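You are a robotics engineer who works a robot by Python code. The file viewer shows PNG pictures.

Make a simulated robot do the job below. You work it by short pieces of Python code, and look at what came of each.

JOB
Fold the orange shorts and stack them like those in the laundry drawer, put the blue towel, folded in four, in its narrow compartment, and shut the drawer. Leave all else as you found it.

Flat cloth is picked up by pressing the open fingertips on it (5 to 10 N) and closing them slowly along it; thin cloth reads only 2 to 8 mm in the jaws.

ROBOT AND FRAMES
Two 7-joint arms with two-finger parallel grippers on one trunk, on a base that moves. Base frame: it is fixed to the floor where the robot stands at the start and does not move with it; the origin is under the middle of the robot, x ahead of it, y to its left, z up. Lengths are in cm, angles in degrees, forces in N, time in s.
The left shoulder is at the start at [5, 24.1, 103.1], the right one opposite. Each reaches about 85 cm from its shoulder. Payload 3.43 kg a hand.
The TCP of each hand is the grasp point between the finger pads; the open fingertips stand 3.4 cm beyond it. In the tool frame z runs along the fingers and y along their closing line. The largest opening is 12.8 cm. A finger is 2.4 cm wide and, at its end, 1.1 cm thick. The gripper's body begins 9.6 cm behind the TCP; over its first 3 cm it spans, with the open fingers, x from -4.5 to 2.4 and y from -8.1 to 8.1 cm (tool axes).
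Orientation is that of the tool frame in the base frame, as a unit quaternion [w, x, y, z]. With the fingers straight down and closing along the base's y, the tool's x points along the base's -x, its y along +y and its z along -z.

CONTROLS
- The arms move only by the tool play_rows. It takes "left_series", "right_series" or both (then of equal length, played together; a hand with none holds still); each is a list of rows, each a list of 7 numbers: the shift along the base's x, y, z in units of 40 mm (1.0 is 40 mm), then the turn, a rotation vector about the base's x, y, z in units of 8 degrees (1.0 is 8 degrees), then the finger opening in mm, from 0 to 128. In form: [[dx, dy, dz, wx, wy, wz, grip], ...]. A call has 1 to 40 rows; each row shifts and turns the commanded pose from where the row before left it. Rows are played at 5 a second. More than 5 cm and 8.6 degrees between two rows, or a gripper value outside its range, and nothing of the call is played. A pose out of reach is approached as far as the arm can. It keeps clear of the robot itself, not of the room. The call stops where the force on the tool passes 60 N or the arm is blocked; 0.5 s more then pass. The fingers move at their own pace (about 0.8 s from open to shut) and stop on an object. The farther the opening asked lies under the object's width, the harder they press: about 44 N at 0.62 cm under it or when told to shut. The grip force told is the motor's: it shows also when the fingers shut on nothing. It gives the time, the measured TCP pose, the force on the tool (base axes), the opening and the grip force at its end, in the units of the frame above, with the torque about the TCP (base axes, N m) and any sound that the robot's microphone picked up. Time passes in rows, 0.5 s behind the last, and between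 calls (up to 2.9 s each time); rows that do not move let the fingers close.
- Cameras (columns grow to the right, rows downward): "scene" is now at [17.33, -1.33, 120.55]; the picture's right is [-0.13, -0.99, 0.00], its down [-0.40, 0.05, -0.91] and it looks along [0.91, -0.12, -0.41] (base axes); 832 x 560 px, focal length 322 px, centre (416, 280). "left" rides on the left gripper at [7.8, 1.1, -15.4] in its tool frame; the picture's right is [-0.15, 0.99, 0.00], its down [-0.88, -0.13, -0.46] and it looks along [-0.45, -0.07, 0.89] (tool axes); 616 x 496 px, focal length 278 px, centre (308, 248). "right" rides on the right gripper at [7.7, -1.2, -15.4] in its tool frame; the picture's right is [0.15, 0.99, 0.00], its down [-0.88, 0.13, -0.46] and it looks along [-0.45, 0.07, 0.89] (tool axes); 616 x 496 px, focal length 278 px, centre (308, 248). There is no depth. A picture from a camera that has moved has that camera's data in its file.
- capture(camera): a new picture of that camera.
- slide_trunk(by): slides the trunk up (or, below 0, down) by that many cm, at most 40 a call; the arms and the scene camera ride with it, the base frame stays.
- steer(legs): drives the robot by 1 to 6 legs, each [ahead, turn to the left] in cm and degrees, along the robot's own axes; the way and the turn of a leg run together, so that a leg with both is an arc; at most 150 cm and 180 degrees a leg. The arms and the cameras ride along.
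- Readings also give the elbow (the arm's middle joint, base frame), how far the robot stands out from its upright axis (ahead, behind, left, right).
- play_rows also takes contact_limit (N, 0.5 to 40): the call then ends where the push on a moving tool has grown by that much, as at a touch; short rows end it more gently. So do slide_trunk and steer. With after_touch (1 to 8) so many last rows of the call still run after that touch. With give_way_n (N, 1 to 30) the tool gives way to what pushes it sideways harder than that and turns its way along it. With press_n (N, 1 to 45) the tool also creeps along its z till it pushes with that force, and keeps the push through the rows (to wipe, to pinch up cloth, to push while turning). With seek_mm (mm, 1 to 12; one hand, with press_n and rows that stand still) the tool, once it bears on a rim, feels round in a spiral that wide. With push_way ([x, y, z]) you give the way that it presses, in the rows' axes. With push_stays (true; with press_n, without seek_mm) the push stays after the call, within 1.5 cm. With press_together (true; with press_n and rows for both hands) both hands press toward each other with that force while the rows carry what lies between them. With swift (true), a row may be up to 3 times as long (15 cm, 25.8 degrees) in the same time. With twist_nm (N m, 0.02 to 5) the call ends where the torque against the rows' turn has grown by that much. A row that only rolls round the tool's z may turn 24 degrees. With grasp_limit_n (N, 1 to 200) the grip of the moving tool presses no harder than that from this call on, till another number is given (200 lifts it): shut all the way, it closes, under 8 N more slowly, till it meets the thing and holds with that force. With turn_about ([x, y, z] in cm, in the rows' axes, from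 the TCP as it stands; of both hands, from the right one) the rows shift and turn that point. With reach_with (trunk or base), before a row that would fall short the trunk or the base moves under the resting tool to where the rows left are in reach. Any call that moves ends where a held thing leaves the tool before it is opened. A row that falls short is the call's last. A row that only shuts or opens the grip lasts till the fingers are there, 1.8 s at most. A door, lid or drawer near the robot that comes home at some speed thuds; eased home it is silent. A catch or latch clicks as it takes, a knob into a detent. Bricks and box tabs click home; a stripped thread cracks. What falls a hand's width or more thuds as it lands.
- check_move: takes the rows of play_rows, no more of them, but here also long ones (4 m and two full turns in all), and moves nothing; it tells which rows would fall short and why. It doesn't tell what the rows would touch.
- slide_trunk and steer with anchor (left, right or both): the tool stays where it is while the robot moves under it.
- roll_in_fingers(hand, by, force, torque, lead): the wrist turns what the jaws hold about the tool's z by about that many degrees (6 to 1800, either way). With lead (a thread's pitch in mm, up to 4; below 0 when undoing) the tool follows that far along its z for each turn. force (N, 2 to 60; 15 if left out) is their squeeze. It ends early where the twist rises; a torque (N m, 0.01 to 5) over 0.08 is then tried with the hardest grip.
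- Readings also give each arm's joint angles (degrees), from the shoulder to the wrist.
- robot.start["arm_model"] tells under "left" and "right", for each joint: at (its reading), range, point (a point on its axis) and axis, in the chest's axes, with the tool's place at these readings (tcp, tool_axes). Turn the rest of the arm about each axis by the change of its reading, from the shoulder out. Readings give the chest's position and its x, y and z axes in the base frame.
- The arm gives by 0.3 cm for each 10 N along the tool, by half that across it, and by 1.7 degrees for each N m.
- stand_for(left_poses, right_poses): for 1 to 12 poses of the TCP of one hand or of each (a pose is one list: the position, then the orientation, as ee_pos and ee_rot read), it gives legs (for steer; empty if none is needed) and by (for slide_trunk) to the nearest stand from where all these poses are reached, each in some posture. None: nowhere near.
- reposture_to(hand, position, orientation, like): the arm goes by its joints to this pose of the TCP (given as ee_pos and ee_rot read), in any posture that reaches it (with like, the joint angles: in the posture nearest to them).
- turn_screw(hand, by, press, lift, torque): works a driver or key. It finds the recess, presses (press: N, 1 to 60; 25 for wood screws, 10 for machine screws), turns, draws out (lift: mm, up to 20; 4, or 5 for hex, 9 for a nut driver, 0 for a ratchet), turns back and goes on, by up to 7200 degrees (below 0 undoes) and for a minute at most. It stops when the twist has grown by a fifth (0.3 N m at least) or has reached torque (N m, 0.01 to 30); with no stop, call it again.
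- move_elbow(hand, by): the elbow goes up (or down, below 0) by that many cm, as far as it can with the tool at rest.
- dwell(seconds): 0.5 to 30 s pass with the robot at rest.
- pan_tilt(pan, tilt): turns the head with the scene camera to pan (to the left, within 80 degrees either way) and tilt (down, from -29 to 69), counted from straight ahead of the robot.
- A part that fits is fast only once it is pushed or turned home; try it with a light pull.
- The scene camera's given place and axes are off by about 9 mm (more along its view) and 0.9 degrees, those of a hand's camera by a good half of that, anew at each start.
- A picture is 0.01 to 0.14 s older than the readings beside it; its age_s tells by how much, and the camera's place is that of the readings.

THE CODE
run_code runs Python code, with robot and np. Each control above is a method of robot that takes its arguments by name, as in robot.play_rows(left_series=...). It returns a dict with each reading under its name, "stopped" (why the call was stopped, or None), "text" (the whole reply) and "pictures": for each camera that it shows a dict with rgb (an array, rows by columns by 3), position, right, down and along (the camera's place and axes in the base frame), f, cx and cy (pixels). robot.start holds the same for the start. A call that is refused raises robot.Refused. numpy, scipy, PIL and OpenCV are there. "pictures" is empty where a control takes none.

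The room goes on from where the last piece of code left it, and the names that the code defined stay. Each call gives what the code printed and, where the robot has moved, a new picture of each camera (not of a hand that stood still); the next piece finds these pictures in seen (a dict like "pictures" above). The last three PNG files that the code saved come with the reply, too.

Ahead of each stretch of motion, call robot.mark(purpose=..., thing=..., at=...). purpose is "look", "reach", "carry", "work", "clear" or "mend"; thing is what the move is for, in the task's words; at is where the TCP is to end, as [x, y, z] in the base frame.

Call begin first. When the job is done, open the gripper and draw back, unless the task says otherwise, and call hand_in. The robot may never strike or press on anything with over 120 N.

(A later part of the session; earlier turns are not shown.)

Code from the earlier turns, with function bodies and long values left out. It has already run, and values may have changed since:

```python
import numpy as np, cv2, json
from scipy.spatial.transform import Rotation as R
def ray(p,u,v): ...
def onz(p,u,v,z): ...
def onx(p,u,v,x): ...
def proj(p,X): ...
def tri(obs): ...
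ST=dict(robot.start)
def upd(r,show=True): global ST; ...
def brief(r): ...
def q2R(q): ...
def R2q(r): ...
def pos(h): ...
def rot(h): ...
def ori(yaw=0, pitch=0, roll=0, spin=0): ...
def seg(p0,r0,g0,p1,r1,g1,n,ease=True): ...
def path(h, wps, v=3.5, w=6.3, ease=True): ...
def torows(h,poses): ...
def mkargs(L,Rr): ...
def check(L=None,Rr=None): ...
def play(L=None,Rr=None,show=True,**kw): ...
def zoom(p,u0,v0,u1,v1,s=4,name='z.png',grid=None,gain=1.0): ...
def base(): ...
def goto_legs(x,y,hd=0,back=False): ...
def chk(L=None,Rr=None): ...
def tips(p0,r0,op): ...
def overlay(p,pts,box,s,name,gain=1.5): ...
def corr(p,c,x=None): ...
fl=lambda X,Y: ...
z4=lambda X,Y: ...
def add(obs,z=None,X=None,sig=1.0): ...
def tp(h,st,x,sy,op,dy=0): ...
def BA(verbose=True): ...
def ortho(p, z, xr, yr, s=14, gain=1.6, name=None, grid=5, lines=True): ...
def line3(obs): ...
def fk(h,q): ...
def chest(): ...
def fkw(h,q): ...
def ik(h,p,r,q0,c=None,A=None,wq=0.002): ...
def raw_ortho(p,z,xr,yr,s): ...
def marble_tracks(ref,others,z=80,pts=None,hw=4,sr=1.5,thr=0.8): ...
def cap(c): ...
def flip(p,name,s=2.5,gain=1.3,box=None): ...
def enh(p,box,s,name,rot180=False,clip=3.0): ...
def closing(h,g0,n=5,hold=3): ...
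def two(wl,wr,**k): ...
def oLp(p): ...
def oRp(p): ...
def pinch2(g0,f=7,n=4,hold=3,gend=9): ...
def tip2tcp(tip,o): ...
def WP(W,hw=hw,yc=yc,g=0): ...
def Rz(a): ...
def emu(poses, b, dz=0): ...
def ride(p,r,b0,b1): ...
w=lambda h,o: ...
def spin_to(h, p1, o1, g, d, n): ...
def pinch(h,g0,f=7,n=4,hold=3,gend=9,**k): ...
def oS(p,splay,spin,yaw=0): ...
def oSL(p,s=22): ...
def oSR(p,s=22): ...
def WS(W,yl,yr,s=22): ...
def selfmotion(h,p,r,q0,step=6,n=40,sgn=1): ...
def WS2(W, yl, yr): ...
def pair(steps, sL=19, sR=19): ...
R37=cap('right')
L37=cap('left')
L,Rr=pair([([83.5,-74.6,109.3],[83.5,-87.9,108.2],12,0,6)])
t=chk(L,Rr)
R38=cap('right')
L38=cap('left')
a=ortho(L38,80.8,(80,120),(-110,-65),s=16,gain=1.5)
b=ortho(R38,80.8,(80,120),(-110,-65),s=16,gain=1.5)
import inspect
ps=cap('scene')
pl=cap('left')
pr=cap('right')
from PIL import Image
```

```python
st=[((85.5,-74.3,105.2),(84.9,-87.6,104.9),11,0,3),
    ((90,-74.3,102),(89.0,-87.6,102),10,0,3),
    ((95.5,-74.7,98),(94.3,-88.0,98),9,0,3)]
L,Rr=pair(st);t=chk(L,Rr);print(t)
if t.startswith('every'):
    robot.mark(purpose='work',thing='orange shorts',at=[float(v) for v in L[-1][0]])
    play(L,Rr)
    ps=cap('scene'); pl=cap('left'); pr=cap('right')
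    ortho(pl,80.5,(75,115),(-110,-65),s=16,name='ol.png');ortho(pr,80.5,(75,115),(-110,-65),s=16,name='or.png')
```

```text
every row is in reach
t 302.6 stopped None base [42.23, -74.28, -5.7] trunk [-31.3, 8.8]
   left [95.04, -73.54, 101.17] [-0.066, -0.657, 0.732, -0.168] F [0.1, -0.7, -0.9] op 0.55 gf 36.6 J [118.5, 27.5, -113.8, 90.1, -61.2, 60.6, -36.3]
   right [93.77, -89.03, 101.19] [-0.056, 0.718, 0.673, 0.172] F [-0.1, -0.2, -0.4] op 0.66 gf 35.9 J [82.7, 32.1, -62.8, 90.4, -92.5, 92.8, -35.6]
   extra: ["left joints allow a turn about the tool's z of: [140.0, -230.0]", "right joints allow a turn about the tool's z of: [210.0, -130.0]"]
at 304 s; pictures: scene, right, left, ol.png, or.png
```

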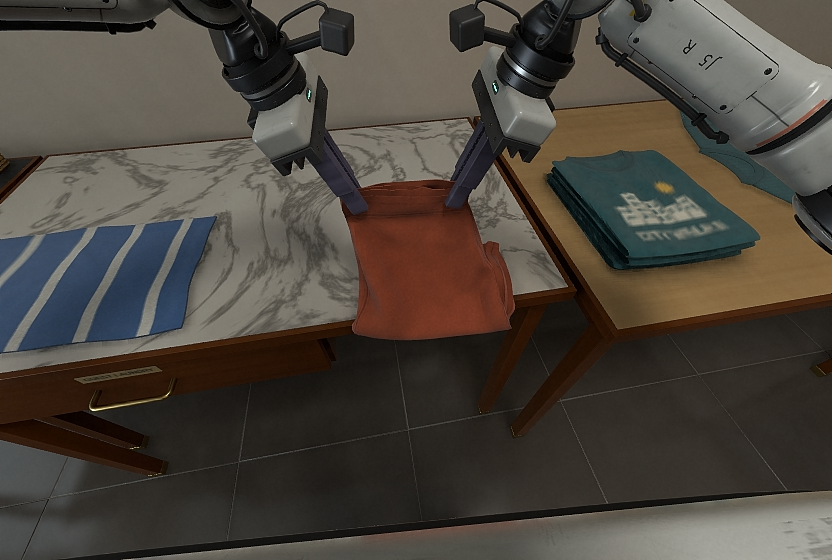

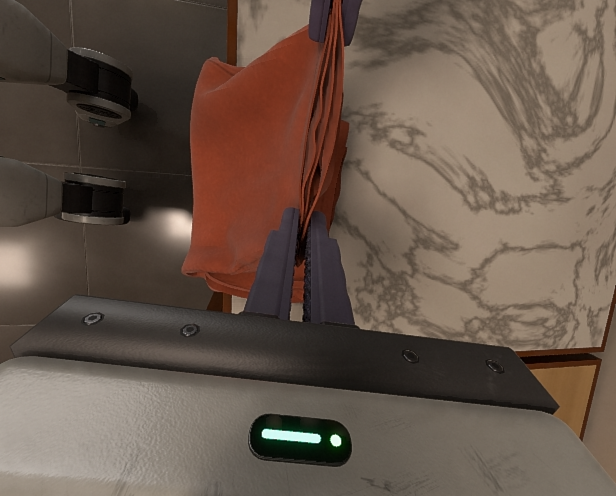

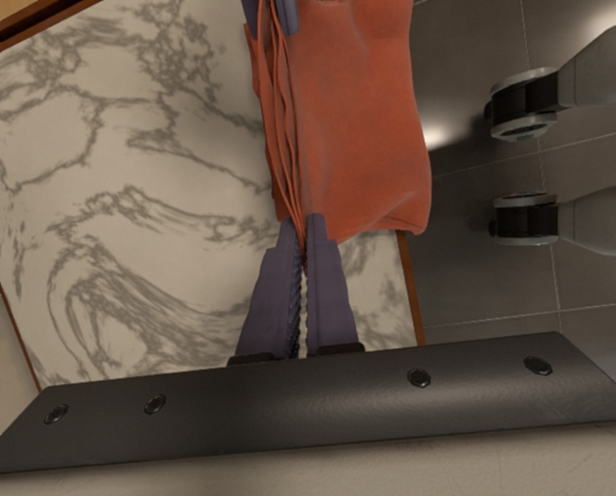

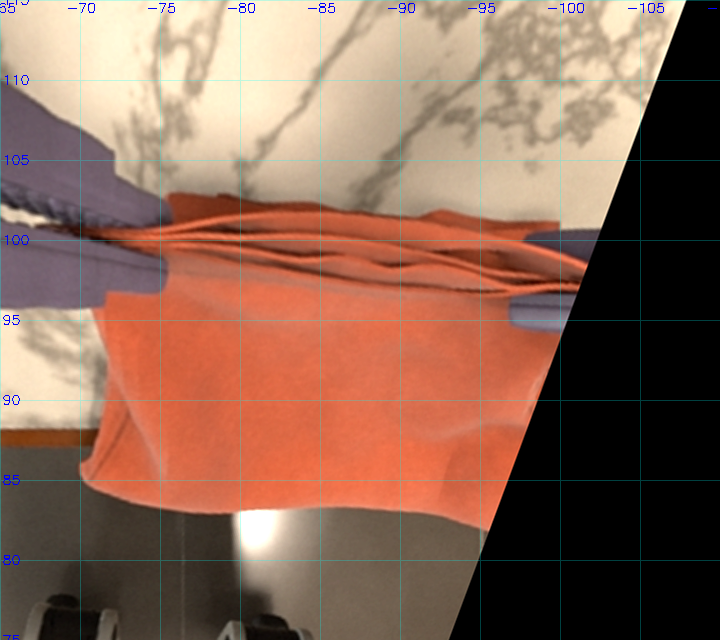

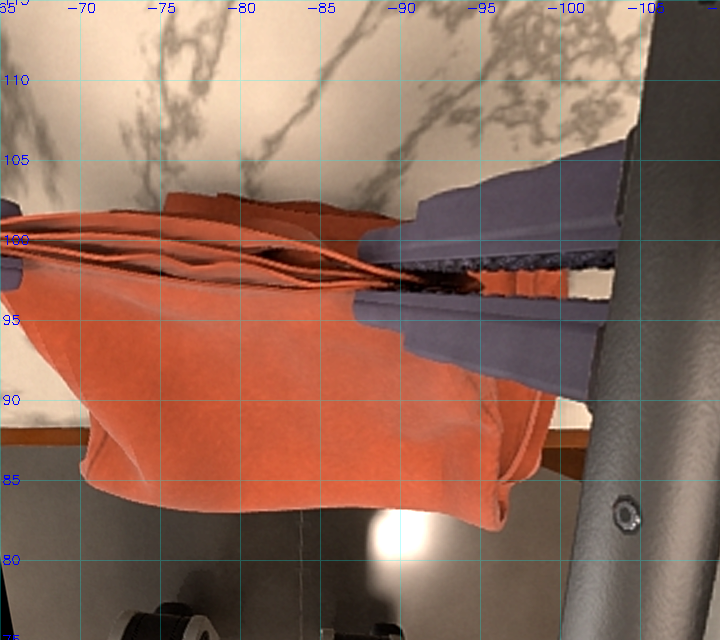

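```python
st=[((100.5,-75.2,93.0),(99.3,-88.5,93.0),8,0,3),
    ((104.0,-75.5,87.8),(102.8,-88.8,87.8),7,0,3),
    ((105.6,-75.6,83.8),(104.4,-88.9,83.8),6,0,3)]
L,Rr=pair(st);t=chk(L,Rr);print(t)
if t.startswith('every'):
    robot.mark(purpose='work',thing='orange shorts',at=[float(v) for v in L[-1][0]])
    play(L,Rr)
    ps=cap('scene'); pl=cap('left'); pr=cap('right')
    ortho(ps,81,(75,115),(-110,-65),s=16,name='os.png');ortho(pr,81,(75,115),(-110,-65),s=16,name='or.png')
```

```text
every row is in reach
t 305.8 stopped None base [42.24, -74.28, -5.7] trunk [-31.3, 8.8]
   left [105.34, -74.5, 87.08] [-0.087, -0.656, 0.735, -0.149] F [0.1, -1.7, 1.1] op 0.55 gf 36.4 J [94.8, 12.7, -113.2, 51.8, -58.6, 60.3, -60.1]
   right [103.94, -89.99, 87.01] [-0.073, 0.719, 0.673, 0.157] F [-0.3, 0.0, 0.2] op 0.66 gf 36.5 J [75.4, 17.7, -68.5, 53.4, -98.0, 79.9, -60.3]
   extra: ["left joints allow a turn about the tool's z of: [110.0, -240.0]", "right joints allow a turn about the tool's z of: [230.0, -110.0]"]
at 306 s; pictures: scene, right, left, os.png, or.png
```

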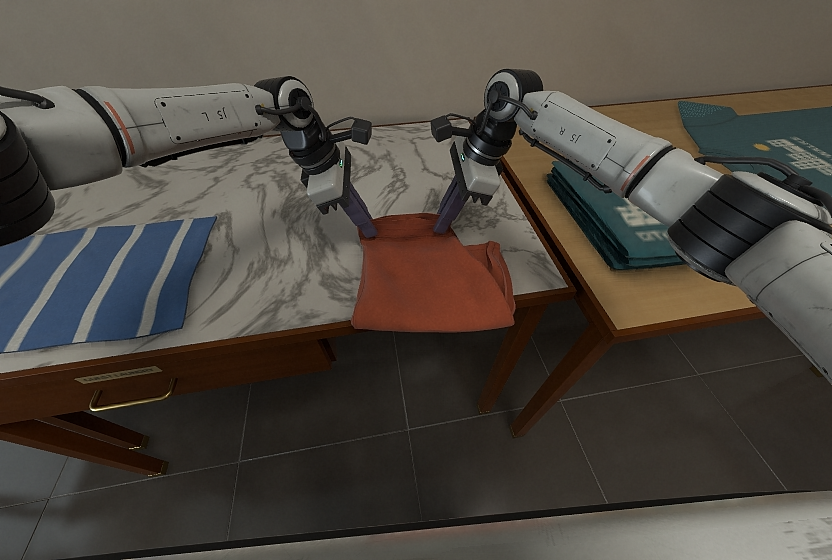

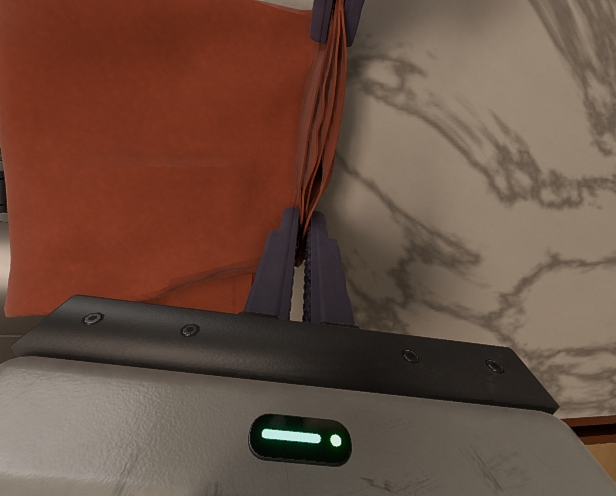

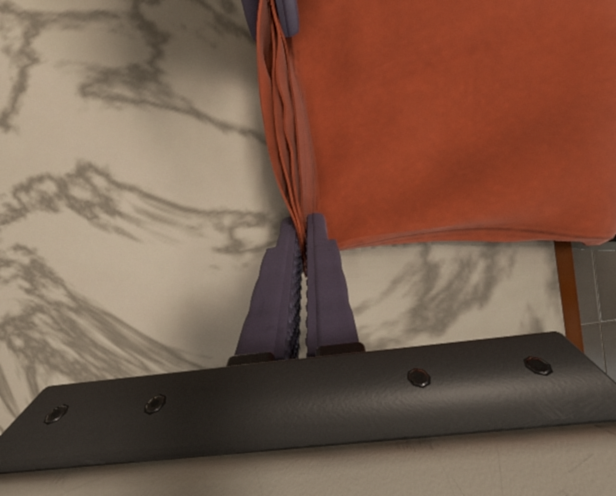

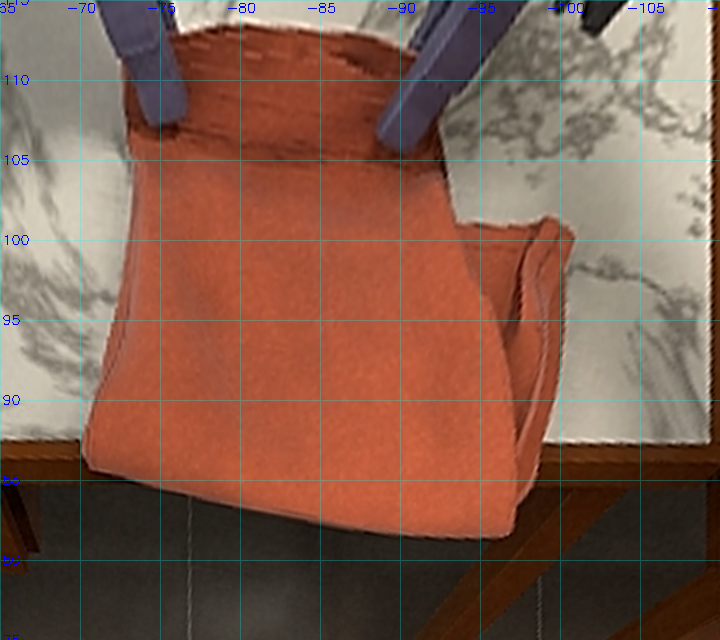

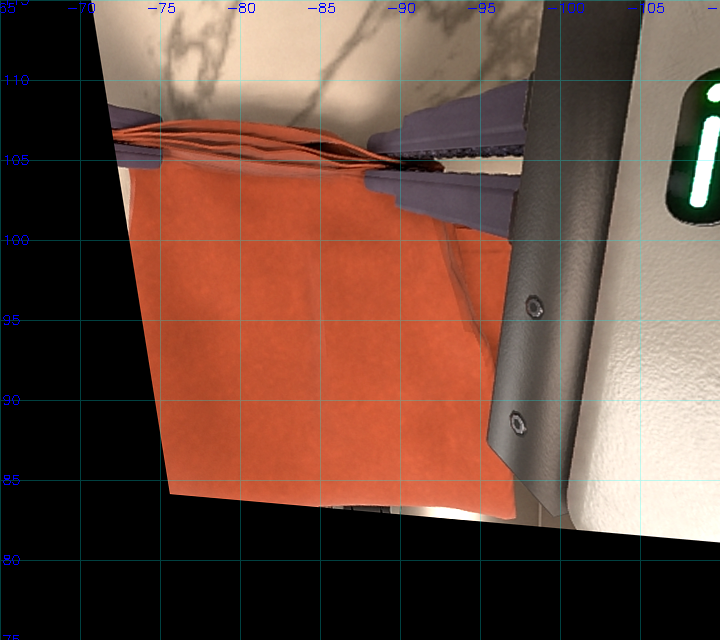

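```python
def sh(dx,z,p,g,n,dy=0):
    u=np.array([np.cos(np.radians(-5)),np.sin(np.radians(-5))])
    a=np.array([105.6,-75.6])+dx*u;b=np.array([104.4,-88.9])+dx*u
    return ((a[0],a[1]+dy,z),(b[0],b[1]-dy,z),p,g,n)
st=[sh(0.2,83.3,6,14,2),sh(1.2,83.0,7,26,2),sh(3.2,82.6,10,26,2),sh(5.6,82.5,14,26,2),sh(6.0,86,16,26,2,1),sh(-1,94,22,26,4,3)]
L,Rr=pair(st);t=chk(L,Rr);print(t)
if t.startswith('every'):
    robot.mark(purpose='clear',thing='orange shorts',at=[float(v) for v in L[-1][0]])
    play(L,Rr)
    ps=cap('scene'); pl=cap('left'); pr=cap('right')
    ortho(ps,81,(75,115),(-110,-65),s=16,name='os.png');ortho(pl,81,(75,115),(-110,-65),s=16,name='ol.png')
```

```text
every row is in reach
t 309.5 stopped None base [42.24, -74.28, -5.7] trunk [-31.3, 8.8]
   left [103.51, -71.3, 96.99] [0.007, -0.642, 0.726, -0.248] F [1.0, -1.0, 1.3] op 2.56 gf 0.1 J [113.9, 27.5, -120.1, 84.5, -71.0, 46.4, -40.8]
   right [102.16, -92.85, 96.97] [0.026, 0.687, 0.683, 0.246] F [-0.2, 0.2, -1.7] op 2.55 gf 0.1 J [79.2, 33.7, -66.7, 82.4, -102.0, 77.0, -50.2]
   extra: ["left joints allow a turn about the tool's z of: [130.0, -230.0]", "right joints allow a turn about the tool's z of: [250.0, -120.0]"]
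at 310 s; pictures: scene, right, left, os.png, ol.png
```

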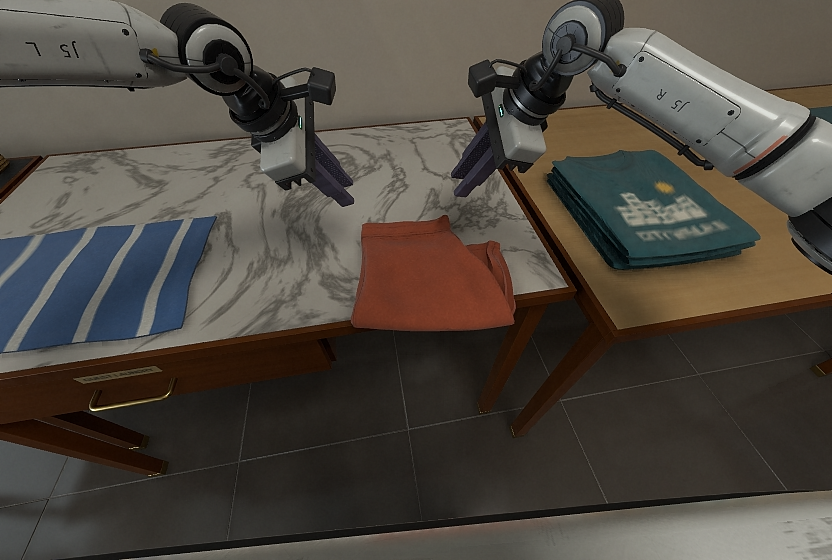

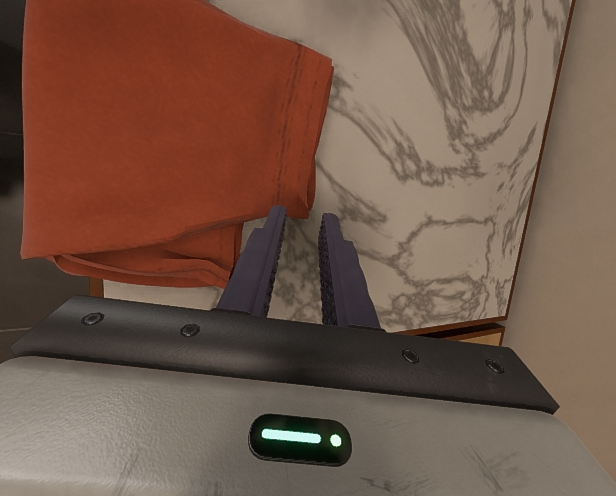

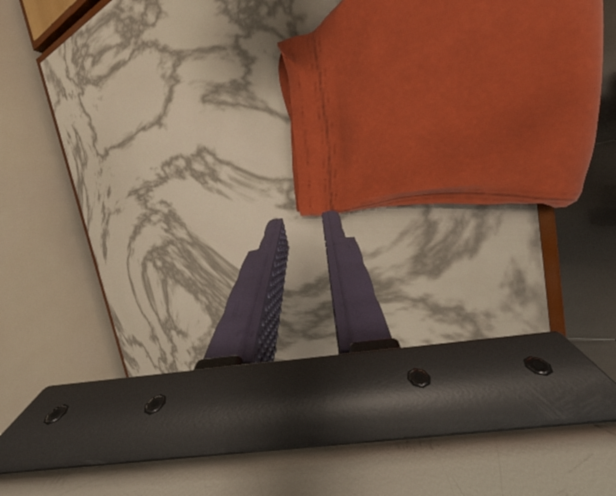

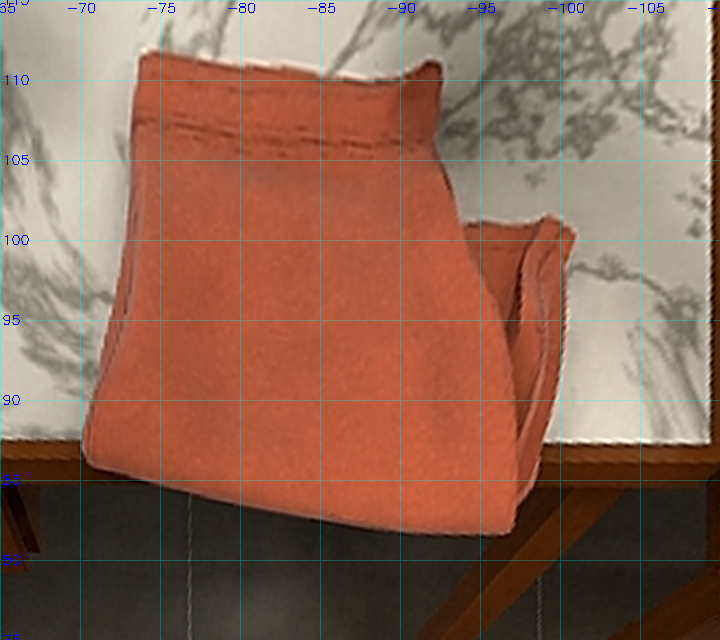

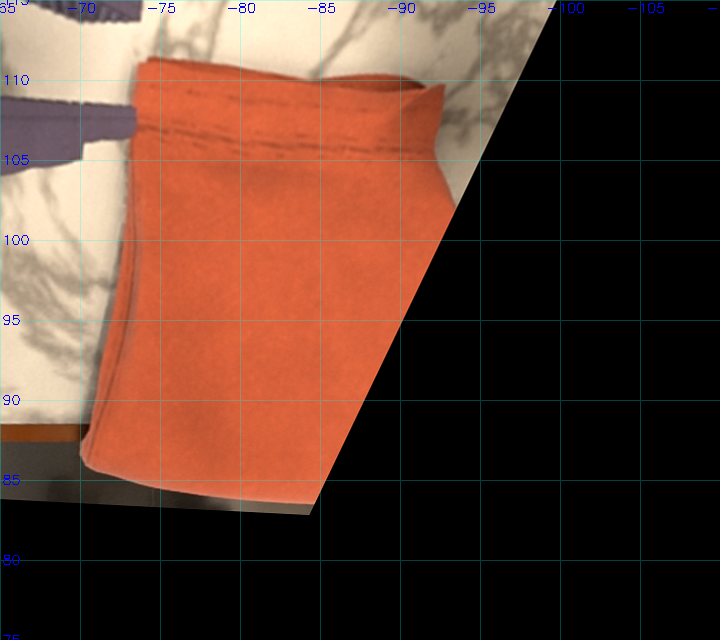

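```python
zoom(pr,0,150,330,320,4,name='z1.png',grid=20,gain=1.7)
zoom(ps,340,200,530,345,6,name='z2.png',grid=20,gain=1.7)
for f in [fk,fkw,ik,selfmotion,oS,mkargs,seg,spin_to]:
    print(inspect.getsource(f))
print({k:v for k,v in ST.items() if k!='text'})
am=robot.start['arm_model'];print(am)
```

```text
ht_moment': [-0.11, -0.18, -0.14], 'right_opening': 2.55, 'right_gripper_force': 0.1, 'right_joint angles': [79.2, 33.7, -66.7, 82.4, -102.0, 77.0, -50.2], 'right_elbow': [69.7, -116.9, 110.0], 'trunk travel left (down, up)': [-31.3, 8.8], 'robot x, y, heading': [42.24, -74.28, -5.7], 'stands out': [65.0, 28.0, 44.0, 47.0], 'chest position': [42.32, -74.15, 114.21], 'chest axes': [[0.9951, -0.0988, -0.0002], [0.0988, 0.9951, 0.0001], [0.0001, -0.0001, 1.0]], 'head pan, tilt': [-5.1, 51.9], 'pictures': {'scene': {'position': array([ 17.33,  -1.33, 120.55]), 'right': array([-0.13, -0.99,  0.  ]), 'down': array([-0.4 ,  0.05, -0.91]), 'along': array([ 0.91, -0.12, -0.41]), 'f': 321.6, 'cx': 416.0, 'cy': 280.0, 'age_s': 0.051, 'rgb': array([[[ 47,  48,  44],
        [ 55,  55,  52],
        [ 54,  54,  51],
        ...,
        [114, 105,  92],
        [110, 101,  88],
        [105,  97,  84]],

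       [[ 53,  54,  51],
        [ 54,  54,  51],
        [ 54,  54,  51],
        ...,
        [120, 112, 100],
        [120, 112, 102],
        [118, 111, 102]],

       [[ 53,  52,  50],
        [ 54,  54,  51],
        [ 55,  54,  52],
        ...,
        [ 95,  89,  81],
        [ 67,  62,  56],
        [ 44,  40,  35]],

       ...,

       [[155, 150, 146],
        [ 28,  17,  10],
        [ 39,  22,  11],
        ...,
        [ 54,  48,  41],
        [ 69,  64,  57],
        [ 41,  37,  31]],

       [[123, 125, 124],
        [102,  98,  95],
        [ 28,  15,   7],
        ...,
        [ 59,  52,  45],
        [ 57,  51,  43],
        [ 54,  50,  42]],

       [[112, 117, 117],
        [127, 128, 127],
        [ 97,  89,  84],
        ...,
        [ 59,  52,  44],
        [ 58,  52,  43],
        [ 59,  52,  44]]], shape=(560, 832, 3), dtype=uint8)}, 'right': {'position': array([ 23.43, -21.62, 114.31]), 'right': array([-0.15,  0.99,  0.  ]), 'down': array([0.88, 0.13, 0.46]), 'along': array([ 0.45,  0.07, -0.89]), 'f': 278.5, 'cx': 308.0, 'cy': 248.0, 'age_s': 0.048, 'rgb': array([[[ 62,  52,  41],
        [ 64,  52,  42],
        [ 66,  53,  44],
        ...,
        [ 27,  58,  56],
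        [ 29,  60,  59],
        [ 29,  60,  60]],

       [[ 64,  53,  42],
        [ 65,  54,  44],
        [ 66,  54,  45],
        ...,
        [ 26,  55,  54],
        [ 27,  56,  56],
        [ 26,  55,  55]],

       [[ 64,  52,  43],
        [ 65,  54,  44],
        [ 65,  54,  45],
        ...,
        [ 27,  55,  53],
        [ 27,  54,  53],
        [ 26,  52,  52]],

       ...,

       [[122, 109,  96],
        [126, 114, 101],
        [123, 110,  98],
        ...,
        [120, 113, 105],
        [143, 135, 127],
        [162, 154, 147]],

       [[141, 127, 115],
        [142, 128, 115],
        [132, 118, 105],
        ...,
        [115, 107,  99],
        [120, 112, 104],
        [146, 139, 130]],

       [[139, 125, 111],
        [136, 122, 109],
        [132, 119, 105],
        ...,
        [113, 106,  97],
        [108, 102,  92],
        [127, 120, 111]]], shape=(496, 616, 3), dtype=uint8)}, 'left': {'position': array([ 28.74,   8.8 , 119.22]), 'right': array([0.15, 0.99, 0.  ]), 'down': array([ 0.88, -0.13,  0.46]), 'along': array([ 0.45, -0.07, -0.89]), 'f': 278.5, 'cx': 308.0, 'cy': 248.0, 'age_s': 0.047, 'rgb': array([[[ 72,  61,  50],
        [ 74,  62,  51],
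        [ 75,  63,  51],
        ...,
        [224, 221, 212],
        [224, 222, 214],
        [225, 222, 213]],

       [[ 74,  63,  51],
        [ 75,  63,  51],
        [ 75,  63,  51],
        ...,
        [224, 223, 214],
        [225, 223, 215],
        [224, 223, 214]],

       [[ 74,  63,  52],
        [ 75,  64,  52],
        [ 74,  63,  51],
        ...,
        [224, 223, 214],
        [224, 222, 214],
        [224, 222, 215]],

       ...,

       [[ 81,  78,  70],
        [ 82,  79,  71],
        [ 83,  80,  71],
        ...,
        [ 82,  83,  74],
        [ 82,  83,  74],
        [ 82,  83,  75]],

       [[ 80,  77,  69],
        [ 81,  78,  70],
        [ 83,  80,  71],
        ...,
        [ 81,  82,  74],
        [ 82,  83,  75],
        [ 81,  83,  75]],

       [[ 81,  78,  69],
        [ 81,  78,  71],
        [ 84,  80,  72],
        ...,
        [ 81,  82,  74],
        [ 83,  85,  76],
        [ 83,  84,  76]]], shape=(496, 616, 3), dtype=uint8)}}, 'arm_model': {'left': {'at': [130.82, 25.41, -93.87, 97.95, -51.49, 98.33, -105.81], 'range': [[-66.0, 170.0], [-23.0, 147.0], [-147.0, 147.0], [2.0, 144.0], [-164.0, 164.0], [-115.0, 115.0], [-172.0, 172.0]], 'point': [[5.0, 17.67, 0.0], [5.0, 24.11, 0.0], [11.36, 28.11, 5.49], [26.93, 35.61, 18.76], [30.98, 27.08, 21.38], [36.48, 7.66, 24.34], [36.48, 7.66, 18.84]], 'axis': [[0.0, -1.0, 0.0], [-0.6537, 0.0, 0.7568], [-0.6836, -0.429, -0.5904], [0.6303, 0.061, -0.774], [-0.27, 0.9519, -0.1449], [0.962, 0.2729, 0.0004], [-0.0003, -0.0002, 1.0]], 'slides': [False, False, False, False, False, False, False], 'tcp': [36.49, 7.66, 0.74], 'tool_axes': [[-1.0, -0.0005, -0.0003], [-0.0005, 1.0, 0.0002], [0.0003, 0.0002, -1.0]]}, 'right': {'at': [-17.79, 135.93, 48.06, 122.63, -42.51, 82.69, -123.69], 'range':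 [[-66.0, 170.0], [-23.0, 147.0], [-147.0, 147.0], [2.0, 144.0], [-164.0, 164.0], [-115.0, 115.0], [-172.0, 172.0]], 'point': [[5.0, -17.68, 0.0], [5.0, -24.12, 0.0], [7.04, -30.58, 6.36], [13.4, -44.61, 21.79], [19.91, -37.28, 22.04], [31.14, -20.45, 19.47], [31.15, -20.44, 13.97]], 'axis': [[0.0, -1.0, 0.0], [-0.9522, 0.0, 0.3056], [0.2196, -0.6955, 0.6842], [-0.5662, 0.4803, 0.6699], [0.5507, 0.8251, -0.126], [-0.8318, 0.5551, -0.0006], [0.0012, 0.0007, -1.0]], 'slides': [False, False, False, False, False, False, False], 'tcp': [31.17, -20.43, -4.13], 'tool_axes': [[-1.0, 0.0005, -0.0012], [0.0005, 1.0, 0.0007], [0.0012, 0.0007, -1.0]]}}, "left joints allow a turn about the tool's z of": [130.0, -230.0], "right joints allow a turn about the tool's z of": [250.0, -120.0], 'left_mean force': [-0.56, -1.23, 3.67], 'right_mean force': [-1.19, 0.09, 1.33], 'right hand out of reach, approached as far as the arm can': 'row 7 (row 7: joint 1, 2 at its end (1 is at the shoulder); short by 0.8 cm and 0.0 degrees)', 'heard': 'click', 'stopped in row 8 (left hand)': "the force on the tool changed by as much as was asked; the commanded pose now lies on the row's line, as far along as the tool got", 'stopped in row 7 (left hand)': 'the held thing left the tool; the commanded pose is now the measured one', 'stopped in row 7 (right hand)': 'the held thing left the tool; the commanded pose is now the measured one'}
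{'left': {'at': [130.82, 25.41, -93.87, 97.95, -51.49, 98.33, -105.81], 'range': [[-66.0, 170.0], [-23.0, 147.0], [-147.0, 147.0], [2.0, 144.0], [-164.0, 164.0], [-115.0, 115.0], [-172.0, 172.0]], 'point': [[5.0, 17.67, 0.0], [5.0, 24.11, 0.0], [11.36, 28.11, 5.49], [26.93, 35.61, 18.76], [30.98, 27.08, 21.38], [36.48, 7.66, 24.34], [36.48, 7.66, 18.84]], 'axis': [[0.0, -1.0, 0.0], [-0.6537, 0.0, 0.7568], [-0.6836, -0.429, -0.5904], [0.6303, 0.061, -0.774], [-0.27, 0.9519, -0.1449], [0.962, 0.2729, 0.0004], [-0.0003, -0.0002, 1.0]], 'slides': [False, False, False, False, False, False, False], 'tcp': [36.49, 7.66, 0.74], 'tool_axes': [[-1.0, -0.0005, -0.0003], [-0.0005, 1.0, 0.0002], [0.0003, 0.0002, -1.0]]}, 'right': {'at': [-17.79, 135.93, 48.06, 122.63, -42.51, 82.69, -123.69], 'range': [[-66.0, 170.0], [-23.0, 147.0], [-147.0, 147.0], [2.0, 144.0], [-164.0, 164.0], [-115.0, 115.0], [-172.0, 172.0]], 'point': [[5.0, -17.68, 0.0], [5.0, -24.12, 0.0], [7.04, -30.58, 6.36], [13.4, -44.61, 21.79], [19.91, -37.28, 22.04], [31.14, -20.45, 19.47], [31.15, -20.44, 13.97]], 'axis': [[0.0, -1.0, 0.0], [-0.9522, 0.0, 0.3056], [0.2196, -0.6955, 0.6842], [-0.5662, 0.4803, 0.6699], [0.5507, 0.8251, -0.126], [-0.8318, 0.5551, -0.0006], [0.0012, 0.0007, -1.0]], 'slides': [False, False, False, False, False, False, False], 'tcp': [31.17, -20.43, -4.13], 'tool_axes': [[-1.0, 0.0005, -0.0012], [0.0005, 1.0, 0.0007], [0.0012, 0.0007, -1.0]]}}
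at 310 s; pictures: z1.png, z2.png
```

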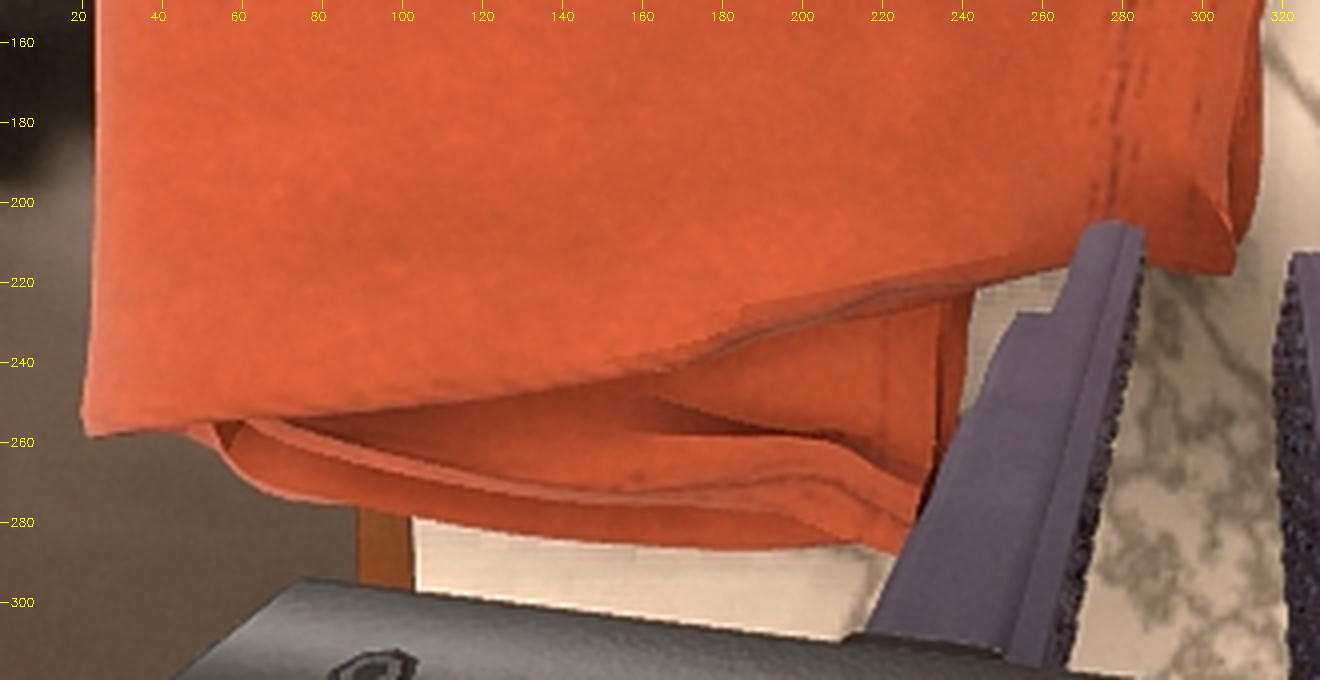

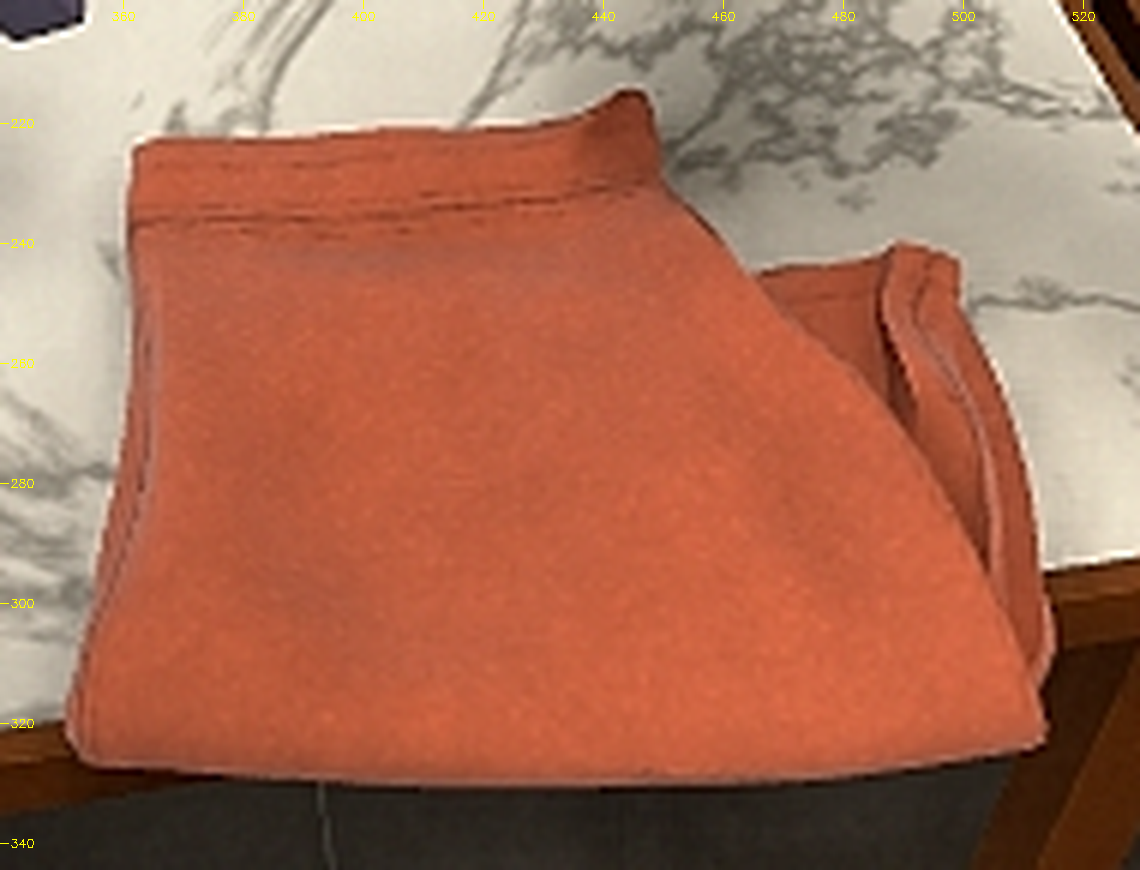

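```python
ST.pop('pictures',None)
print([k for k in ST.keys()])
```

```text
['stopped', 'text', 't', 'left_ee_pos', 'left_ee_rot', 'left_ft_force', 'left_moment', 'left_opening', 'left_gripper_force', 'left_joint angles', 'left_elbow', 'right_ee_pos', 'right_ee_rot', 'right_ft_force', 'right_moment', 'right_opening', 'right_gripper_force', 'right_joint angles', 'right_elbow', 'trunk travel left (down, up)', 'robot x, y, heading', 'stands out', 'chest position', 'chest axes', 'head pan, tilt', 'arm_model', "left joints allow a turn about the tool's z of", "right joints allow a turn about the tool's z of", 'left_mean force', 'right_mean force', 'right hand out of reach, approached as far as the arm can', 'heard', 'stopped in row 8 (left hand)', 'stopped in row 7 (left hand)', 'stopped in row 7 (right hand)']
at 310 s; pictures: none, as the robot has not moved
```

```python
oH=ori(pitch=50,spin=90);G=np.array([83.4,-29.1,70.85])
def pp(a,b,p,sL=19,sR=19):
    a=np.array(a,float);b=np.array(b,float);d=a-b
    Q=Rz(np.degrees(np.arctan2(-d[0],d[1])))*R.from_euler('x',np.degrees(np.arcsin(d[2]/np.linalg.norm(d))),degrees=True)
    ol=Q*oSL(p,sL);or_=Q*oSR(p,sR)
    return (tip2tcp(a,ol),ol,20),(tip2tcp(b,or_),or_,20)
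def seqs(op=38,pc=58,s=20):
    c1=pp((80,-77,84),(79,-92,84),pc,s,s);c2=pp((86.4,-77.5,80.3),(85.4,-92.5,80.3),pc,s,s)
    c3=pp((86,-77.5,100),(85,-92.5,100),45,s,s);c4=pp((82,-70,110),(82,-85,110),35,s,s)
    c5=pp((83,-35,108),(83,-50,108),35,s,s);c6=pp((83,-35,92),(83,-50,92),30,s,s)
    c7=pp((71,-35,80),(71,-50,80),18,s,s);c8=pp((59.5,-35,69.5),(59.5,-50,69.5),8,s,s)
    ap=oH.apply([0,0,-6])
    Ls=[(G+ap+[-3,-10,8],oH,34),(G+ap,oH,34),(G,oH,34),(G-[op/2,0,0],oH,0),(G-[op,0,0],oH,0),(G-[op,0,0]+ap,oH,34),(np.array([50.,-40,90]),oH,60)]
    Cs=[c1,c2,c3,c4,c5,c6,c7,c8]
    return Ls,Cs
def tryb(b,dz=0,**k):
    Ls,Cs=seqs(**k)
    L=emu(Ls+[c[0] for c in Cs],b,dz);Rr=[(pos('right'),rot('right'),20)]*len(Ls)+emu([c[1] for c in Cs],b,dz)
    t1=chk(L[:7],None)
    t2=chk(L[7:],Rr[7:])
    return t1,t2
for b in [(15.3,-71.6,-5.7),(15.7,-65.8,2.3),(18,-68,8),(20,-65,10),(12,-62,0)]:
    t1,t2=tryb(b);print(b,'\n  drawer:',t1[:400],'\n  carry:',t2[:400])
```

```text
(15.3, -71.6, -5.7) 
  drawer: left hand would fall short: row 7 (row 7: joint 4 at its end (1 is at the shoulder); short by 11.6 cm and 0.0 degrees; the last pose is in reach with the trunk moved by -30.0 cm; with reach_with the robot looks for a place from which the rows are in reach) 
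  carry: left hand would fall short: row 1, 2 (row 1: joint 5 at its end (1 is at the shoulder); short by 0.9 cm and 3.0 degrees; another posture of the arm reaches the last pose; with reach_with the robot looks for a place from which the rows are in reach)
right hand would fall short: row 5, 6, 7, 8 (row 5: the arm would meet the robot's body; short by 8.8 cm and 0.0 degrees; the last pose is in reach wit
(15.7, -65.8, 2.3) 
  drawer: left hand would fall short: row 7 (row 7: joint 4 at its end (1 is at the shoulder); short by 15.1 cm and 0.0 degrees; the last pose is in reach with the trunk moved by -30.0 cm; with reach_with the robot looks for a place from which the rows are in reach) 
  carry: every row is in reach
(18, -68, 8) 
  drawer: left hand would fall short: row 7 (row 7: joint 4 at its end (1 is at the shoulder); short by 13.9 cm and 0.0 degrees; the last pose is in reach with the trunk moved by -30.0 cm; with reach_with the robot looks for a place from which the rows are in reach) 
  carry: every row is in reach
(20, -65, 10) 
  drawer: left hand would fall short: row 7 (row 7: joint 4 at its end (1 is at the shoulder); short by 15.8 cm and 0.0 degrees; the last pose is in reach with the trunk moved by -30.0 cm; with reach_with the robot looks for a place from which the rows are in reach) 
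  carry: every row is in reach
(12, -62, 0) 
  drawer: left hand would fall short: row 4, 5, 7 (row 4: joint 5 at its end (1 is at the shoulder); short by 8.3 cm and 0.0 degrees; the last pose is in reach with the trunk moved by -30.0 cm; with reach_with the robot looks for a place from which the rows are in reach) 
  carry: every row is in reach
at 310 s; pictures: scene
```

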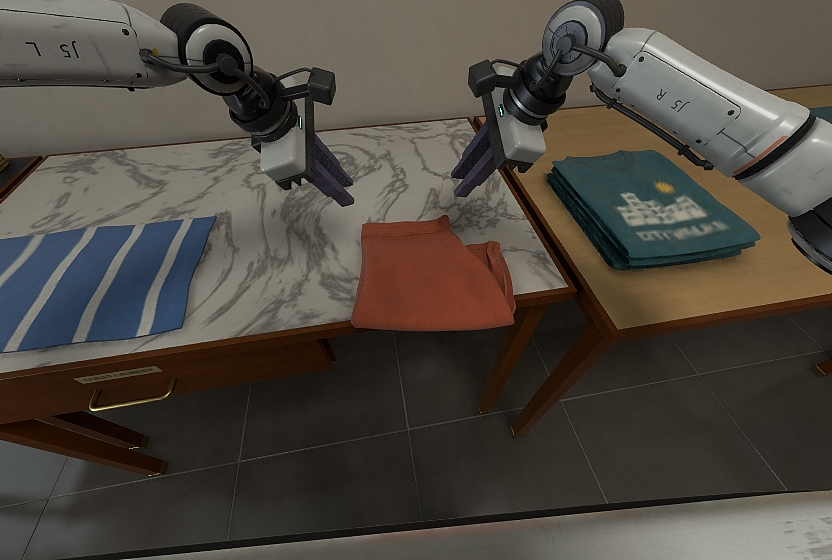

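```python
def arc_end(b,legs):
    x,y,h=b
    for d,t in legs:
        tr=np.radians(t);hr=np.radians(h)
        c=d if abs(t)<1e-6 else d*np.sin(tr/2)/(tr/2)
        x+=c*np.cos(hr+tr/2);y+=c*np.sin(hr+tr/2);h+=t
    return (x,y,h)
def seqs(op=38,pc=58,s=20):
    c1=pp((80,-77,84),(79,-92,84),pc,s,s);c2=pp((86.4,-77.5,80.3),(85.4,-92.5,80.3),pc,s,s)
    c3=pp((86,-77.5,100),(85,-92.5,100),45,s,s);c4=pp((82,-70,110),(82,-85,110),35,s,s)
    c5=pp((83,-35,108),(83,-50,108),35,s,s);c6=pp((83,-35,92),(83,-50,92),30,s,s)
    c7=pp((71,-35,80),(71,-50,80),18,s,s);c8=pp((59.5,-35,69.5),(59.5,-50,69.5),8,s,s)
    ap=oH.apply([0,0,-6]);E=G-[op,0,0]
    Ls=[(G+ap+[-3,-10,8],oH,34),(G+ap,oH,34),(G,oH,34),(G-[op/2,0,0],oH,0),(E,oH,0),(E+[-2.2,0,1.8],oH,34),(E+[-2,0,8],Rz(-10)*oH,34),(E+[1,-2,14],Rz(-30)*oH,40),(np.array([62.,-45,88]),Rz(-30)*oH,60)]
    return Ls,[c1,c2,c3,c4,c5,c6,c7,c8]
def tryb(b,dz=0,**k):
    Ls,Cs=seqs(**k)
    L=emu(Ls+[c[0] for c in Cs],b,dz);Rr=[(pos('right'),rot('right'),20)]*len(Ls)+emu([c[1] for c in Cs],b,dz)
    return chk(L,Rr)
for legs in [[[-22,26]],[[-23,20]],[[-24,14]],[[-20,20]],[[-20,14]],[[-12,-15],[-12,30]]]:
    b=arc_end(base(),legs);print(legs,np.round(b,1),'\n   ',tryb(b)[:500])
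```

```text
[[-22, 26]] [ 20.6 -77.1  20.3] 
    left hand would fall short: row 10, 11, 12, 13, 14, 15, 16, 17 (row 10: joint 1, 2 at its end (1 is at the shoulder); short by 25.6 cm and 12.0 degrees; another posture of the arm reaches the last pose; with reach_with the robot looks for a place from which the rows are in reach)
[[-23, 20]] [ 19.4 -76.   14.3] 
    left hand would fall short: row 10, 11, 12, 13, 14, 15, 16, 17 (row 10: joint 1, 5 at its end (1 is at the shoulder); short by 30.7 cm and 16.0 degrees; another posture of the arm reaches the last pose; with reach_with the robot looks for a place from which the rows are in reach)
[[-24, 14]] [ 18.3 -74.8   8.3] 
    left hand would fall short: row 10, 11 (row 10: joint 5 at its end (1 is at the shoulder); short by 3.8 cm and 2.0 degrees; another posture of the arm reaches the last pose; with reach_with the robot looks for a place from which the rows are in reach)
[[-20, 20]] [ 22.4 -75.8  14.3] 
    left hand would fall short: row 10, 11 (row 10: joint 5 at its end (1 is at the shoulder); short by 4.8 cm and 3.0 degrees; another posture of the arm reaches the last pose; with reach_with the robot looks for a place from which the rows are in reach)
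[[-20, 14]] [ 22.3 -74.7   8.3] 
    left hand would fall short: row 10, 11 (row 10: joint 5 at its end (1 is at the shoulder); short by 7.5 cm and 4.0 degrees; another posture of the arm reaches the last pose; with reach_with the robot looks for a place from which the rows are in reach)
[[-12, -15], [-12, 30]] [ 18.8 -70.4   9.3] 
    left hand would fall short: row 10, 11 (row 10: joint 5 at its end (1 is at the shoulder); short by 7.8 cm and 4.0 degrees; another posture of the arm reaches the last pose; with reach_with the robot looks for a place from which the rows are in reach)
at 310 s; pictures: scene
```

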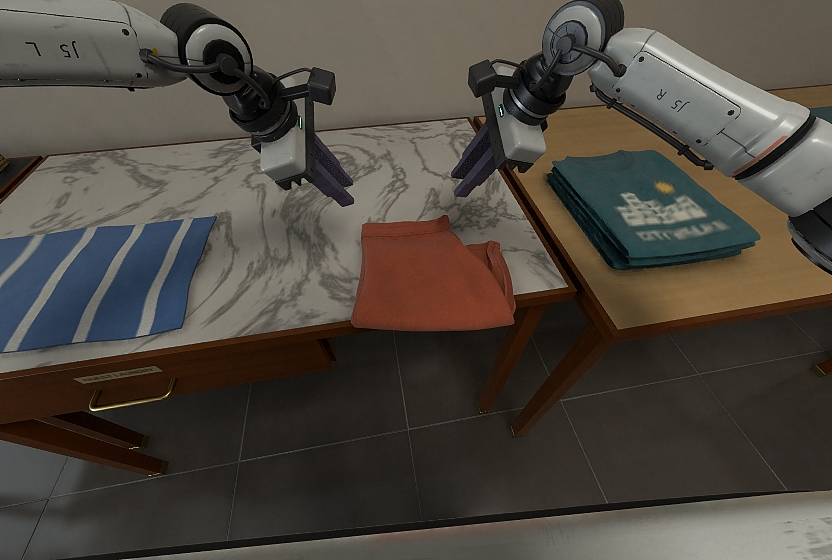

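```python
import re
def seqs(op=38,pc=58,s=20):
    c1=pp((81,-77,83.5),(80,-92,83.5),pc,s,s);c2=pp((86.4,-77.5,80.3),(85.4,-92.5,80.3),pc,s,s)
    c3=pp((86,-77.5,96),(85,-92.5,96),42,s,s);c4=pp((80,-70,104),(80,-85,104),35,s,s)
    c5=pp((81,-35,102),(81,-50,102),35,s,s);c6=pp((83,-35,92),(83,-50,92),30,s,s)
    c7=pp((71,-35,80),(71,-50,80),18,s,s);c8=pp((59.5,-35,69.5),(59.5,-50,69.5),8,s,s)
    ap=oH.apply([0,0,-6]);E=G-[op,0,0]
    Ls=[(G+ap+[-3,-10,8],oH,34),(G+ap,oH,34),(G,oH,34),(G-[op/2,0,0],oH,0),(E,oH,0),(E+[-2.2,0,1.8],oH,34),(E+[-1.5,0,8],Rz(-15)*oH,34),(E+[3,-1,14],Rz(-30)*oSL(42,0),40),(np.array([64.,-45,88]),Rz(-20)*oSL(42,5),60)]
    return Ls,[c1,c2,c3,c4,c5,c6,c7,c8]
def short(t): return 'OK' if t.startswith('every') else ' | '.join(re.sub(r'\(1 is at the shoulder\)','',l.split('; the last')[0].split('; another')[0].split('; with reach')[0]).replace(' hand would fall short','') for l in t.split('\n') if l.strip())
for legs in [[[-23,20]],[[-24,14]],[[-20,18]],[[-12,-15],[-12,30]]]:
    b=arc_end(base(),legs);print(legs,np.round(b,1))
    for dz in (0,-6,-11):
        for pc in (58,48):
            print('    ',dz,pc,short(tryb(b,dz,pc=pc)))
```

```text
[[-23, 20]] [ 19.4 -76.   14.3]
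     0 58 OK
     0 48 OK
     -6 58 left: row 10, 11, 12, 13, 14, 15, 16 (row 10: joint 1, 2 at its end ; short by 19.1 cm and 10.0 degrees
     -6 48 left: row 10, 11, 12, 13, 14, 15, 16 (row 10: joint 1, 2 at its end ; short by 19.3 cm and 8.0 degrees
     -11 58 left: row 10, 11, 12, 13, 14, 15 (row 10: joint 1, 2 at its end ; short by 16.5 cm and 9.0 degrees
     -11 48 left: row 10, 11, 12, 13, 14, 15 (row 10: joint 1, 2 at its end ; short by 17.0 cm and 7.0 degrees
[[-24, 14]] [ 18.3 -74.8   8.3]
     0 58 left: row 10, 11, 12, 13, 14, 17 (row 10: joint 1, 5 at its end ; short by 22.9 cm and 13.0 degrees
     0 48 left: row 10, 11, 12, 13, 14, 17 (row 10: joint 1, 2 at its end ; short by 20.4 cm and 8.0 degrees
     -6 58 left: row 10, 11, 12, 13, 14 (row 10: joint 1, 2 at its end ; short by 16.2 cm and 9.0 degrees
     -6 48 left: row 10, 11, 12, 13, 14 (row 10: joint 1, 2 at its end ; short by 16.2 cm and 7.0 degrees
     -11 58 left: row 10, 11, 12, 13, 14 (row 10: joint 1, 2 at its end ; short by 13.5 cm and 7.0 degrees
     -11 48 left: row 10, 11, 12, 13, 14 (row 10: joint 1, 2 at its end ; short by 13.8 cm and 5.0 degrees
[[-20, 18]] [ 22.4 -75.4  12.3]
     0 58 left: row 10, 11 (row 10: joint 5 at its end ; short by 4.2 cm and 3.0 degrees
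     0 48 OK
     -6 58 left: row 10, 11, 12, 13, 14 (row 10: joint 1, 2 at its end ; short by 16.6 cm and 9.0 degrees
     -6 48 left: row 10, 11, 12, 13, 14 (row 10: joint 1, 2 at its end ; short by 16.6 cm and 7.0 degrees
     -11 58 left: row 10, 11, 12, 13, 14 (row 10: joint 1, 2 at its end ; short by 13.9 cm and 7.0 degrees
     -11 48 left: row 10, 11, 12, 13, 14 (row 10: joint 1, 2 at its end ; short by 14.2 cm and 6.0 degrees
[[-12, -15], [-12, 30]] [ 18.8 -70.4   9.3]
     0 58 left: row 10, 11 (row 10: joint 5 at its end ; short by 3.2 cm and 2.0 degrees
     0 48 OK
     -6 58 left: row 10, 11, 12, 13, 14 (row 10: joint 1, 2 at its end ; short by 20.5 cm and 12.0 degrees
     -6 48 left: row 10, 11, 12, 13, 14 (row 10: joint 1, 2 at its end ; short by 20.5 cm and 8.0 degrees
     -11 58 left: row 10, 11, 12, 13, 14 (row 10: joint 1, 2 at its end ; short by 18.0 cm and 10.0 degrees
     -11 48 left: row 10, 11, 12, 13, 14 (row 10: joint 1, 2 at its end ; short by 18.3 cm and 7.0 degrees
at 310 s; pictures: scene
```

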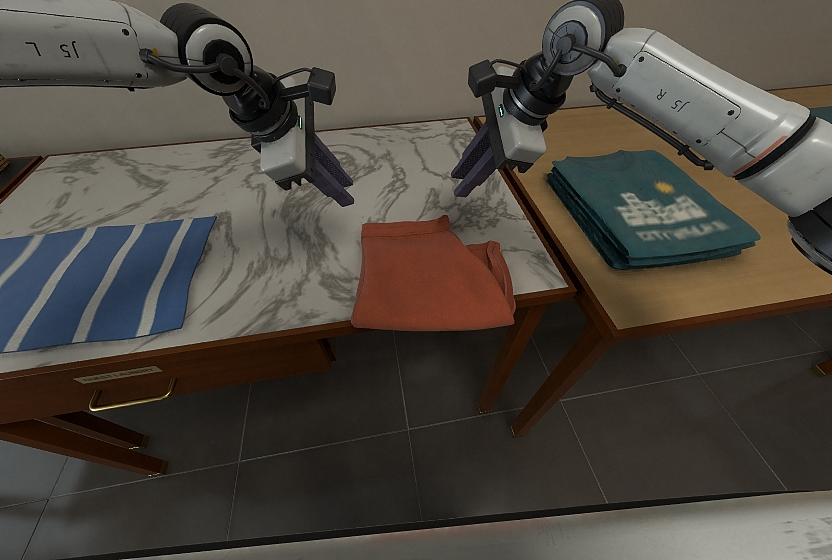

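```python
robot.mark(purpose='reach',thing='laundry drawer',at=[float(v) for v in G])
r=upd(robot.steer(legs=[[-22.5,19.5]]))
print(short(tryb(tuple(base()),0,pc=58)),'//',short(tryb(tuple(base()),0,pc=50)))
ps=cap('scene')
overlay(ps,[[84.8,-29.2,69.9],[84.8,-23,69.9],[84.8,-35,69.9],[87,-20,79.85],[87,-60,79.85],[87,-100,79.85],[88,-63,62]],(100,180,660,420),2,'z1.png')
```

```text
t 311.5 stopped None base [20.02, -75.47, 13.5] trunk [-31.3, 8.8]
   left [76.85, -52.9, 97.02] [-0.048, 0.753, -0.609, 0.243] F [-0.1, -1.1, 0.0] op 2.56 gf 0.2 J [113.8, 27.4, -120.0, 84.3, -70.9, 46.5, -41.1]
   right [82.58, -73.69, 97.0] [-0.015, 0.563, 0.789, 0.247] F [0.6, -0.8, 0.0] op 2.55 gf 0.1 J [79.2, 33.7, -66.7, 82.3, -101.9, 77.1, -50.3]
left: row 10, 11, 12, 13, 14, 15, 16, 17 (row 10: joint 1, 5 at its end ; short by 23.8 cm and 14.0 degrees // left: row 10, 11, 12, 13, 14, 15, 16, 17 (row 10: joint 1, 2 at its end ; short by 22.6 cm and 9.0 degrees
at 312 s; pictures: scene, right, left, z1.png
```

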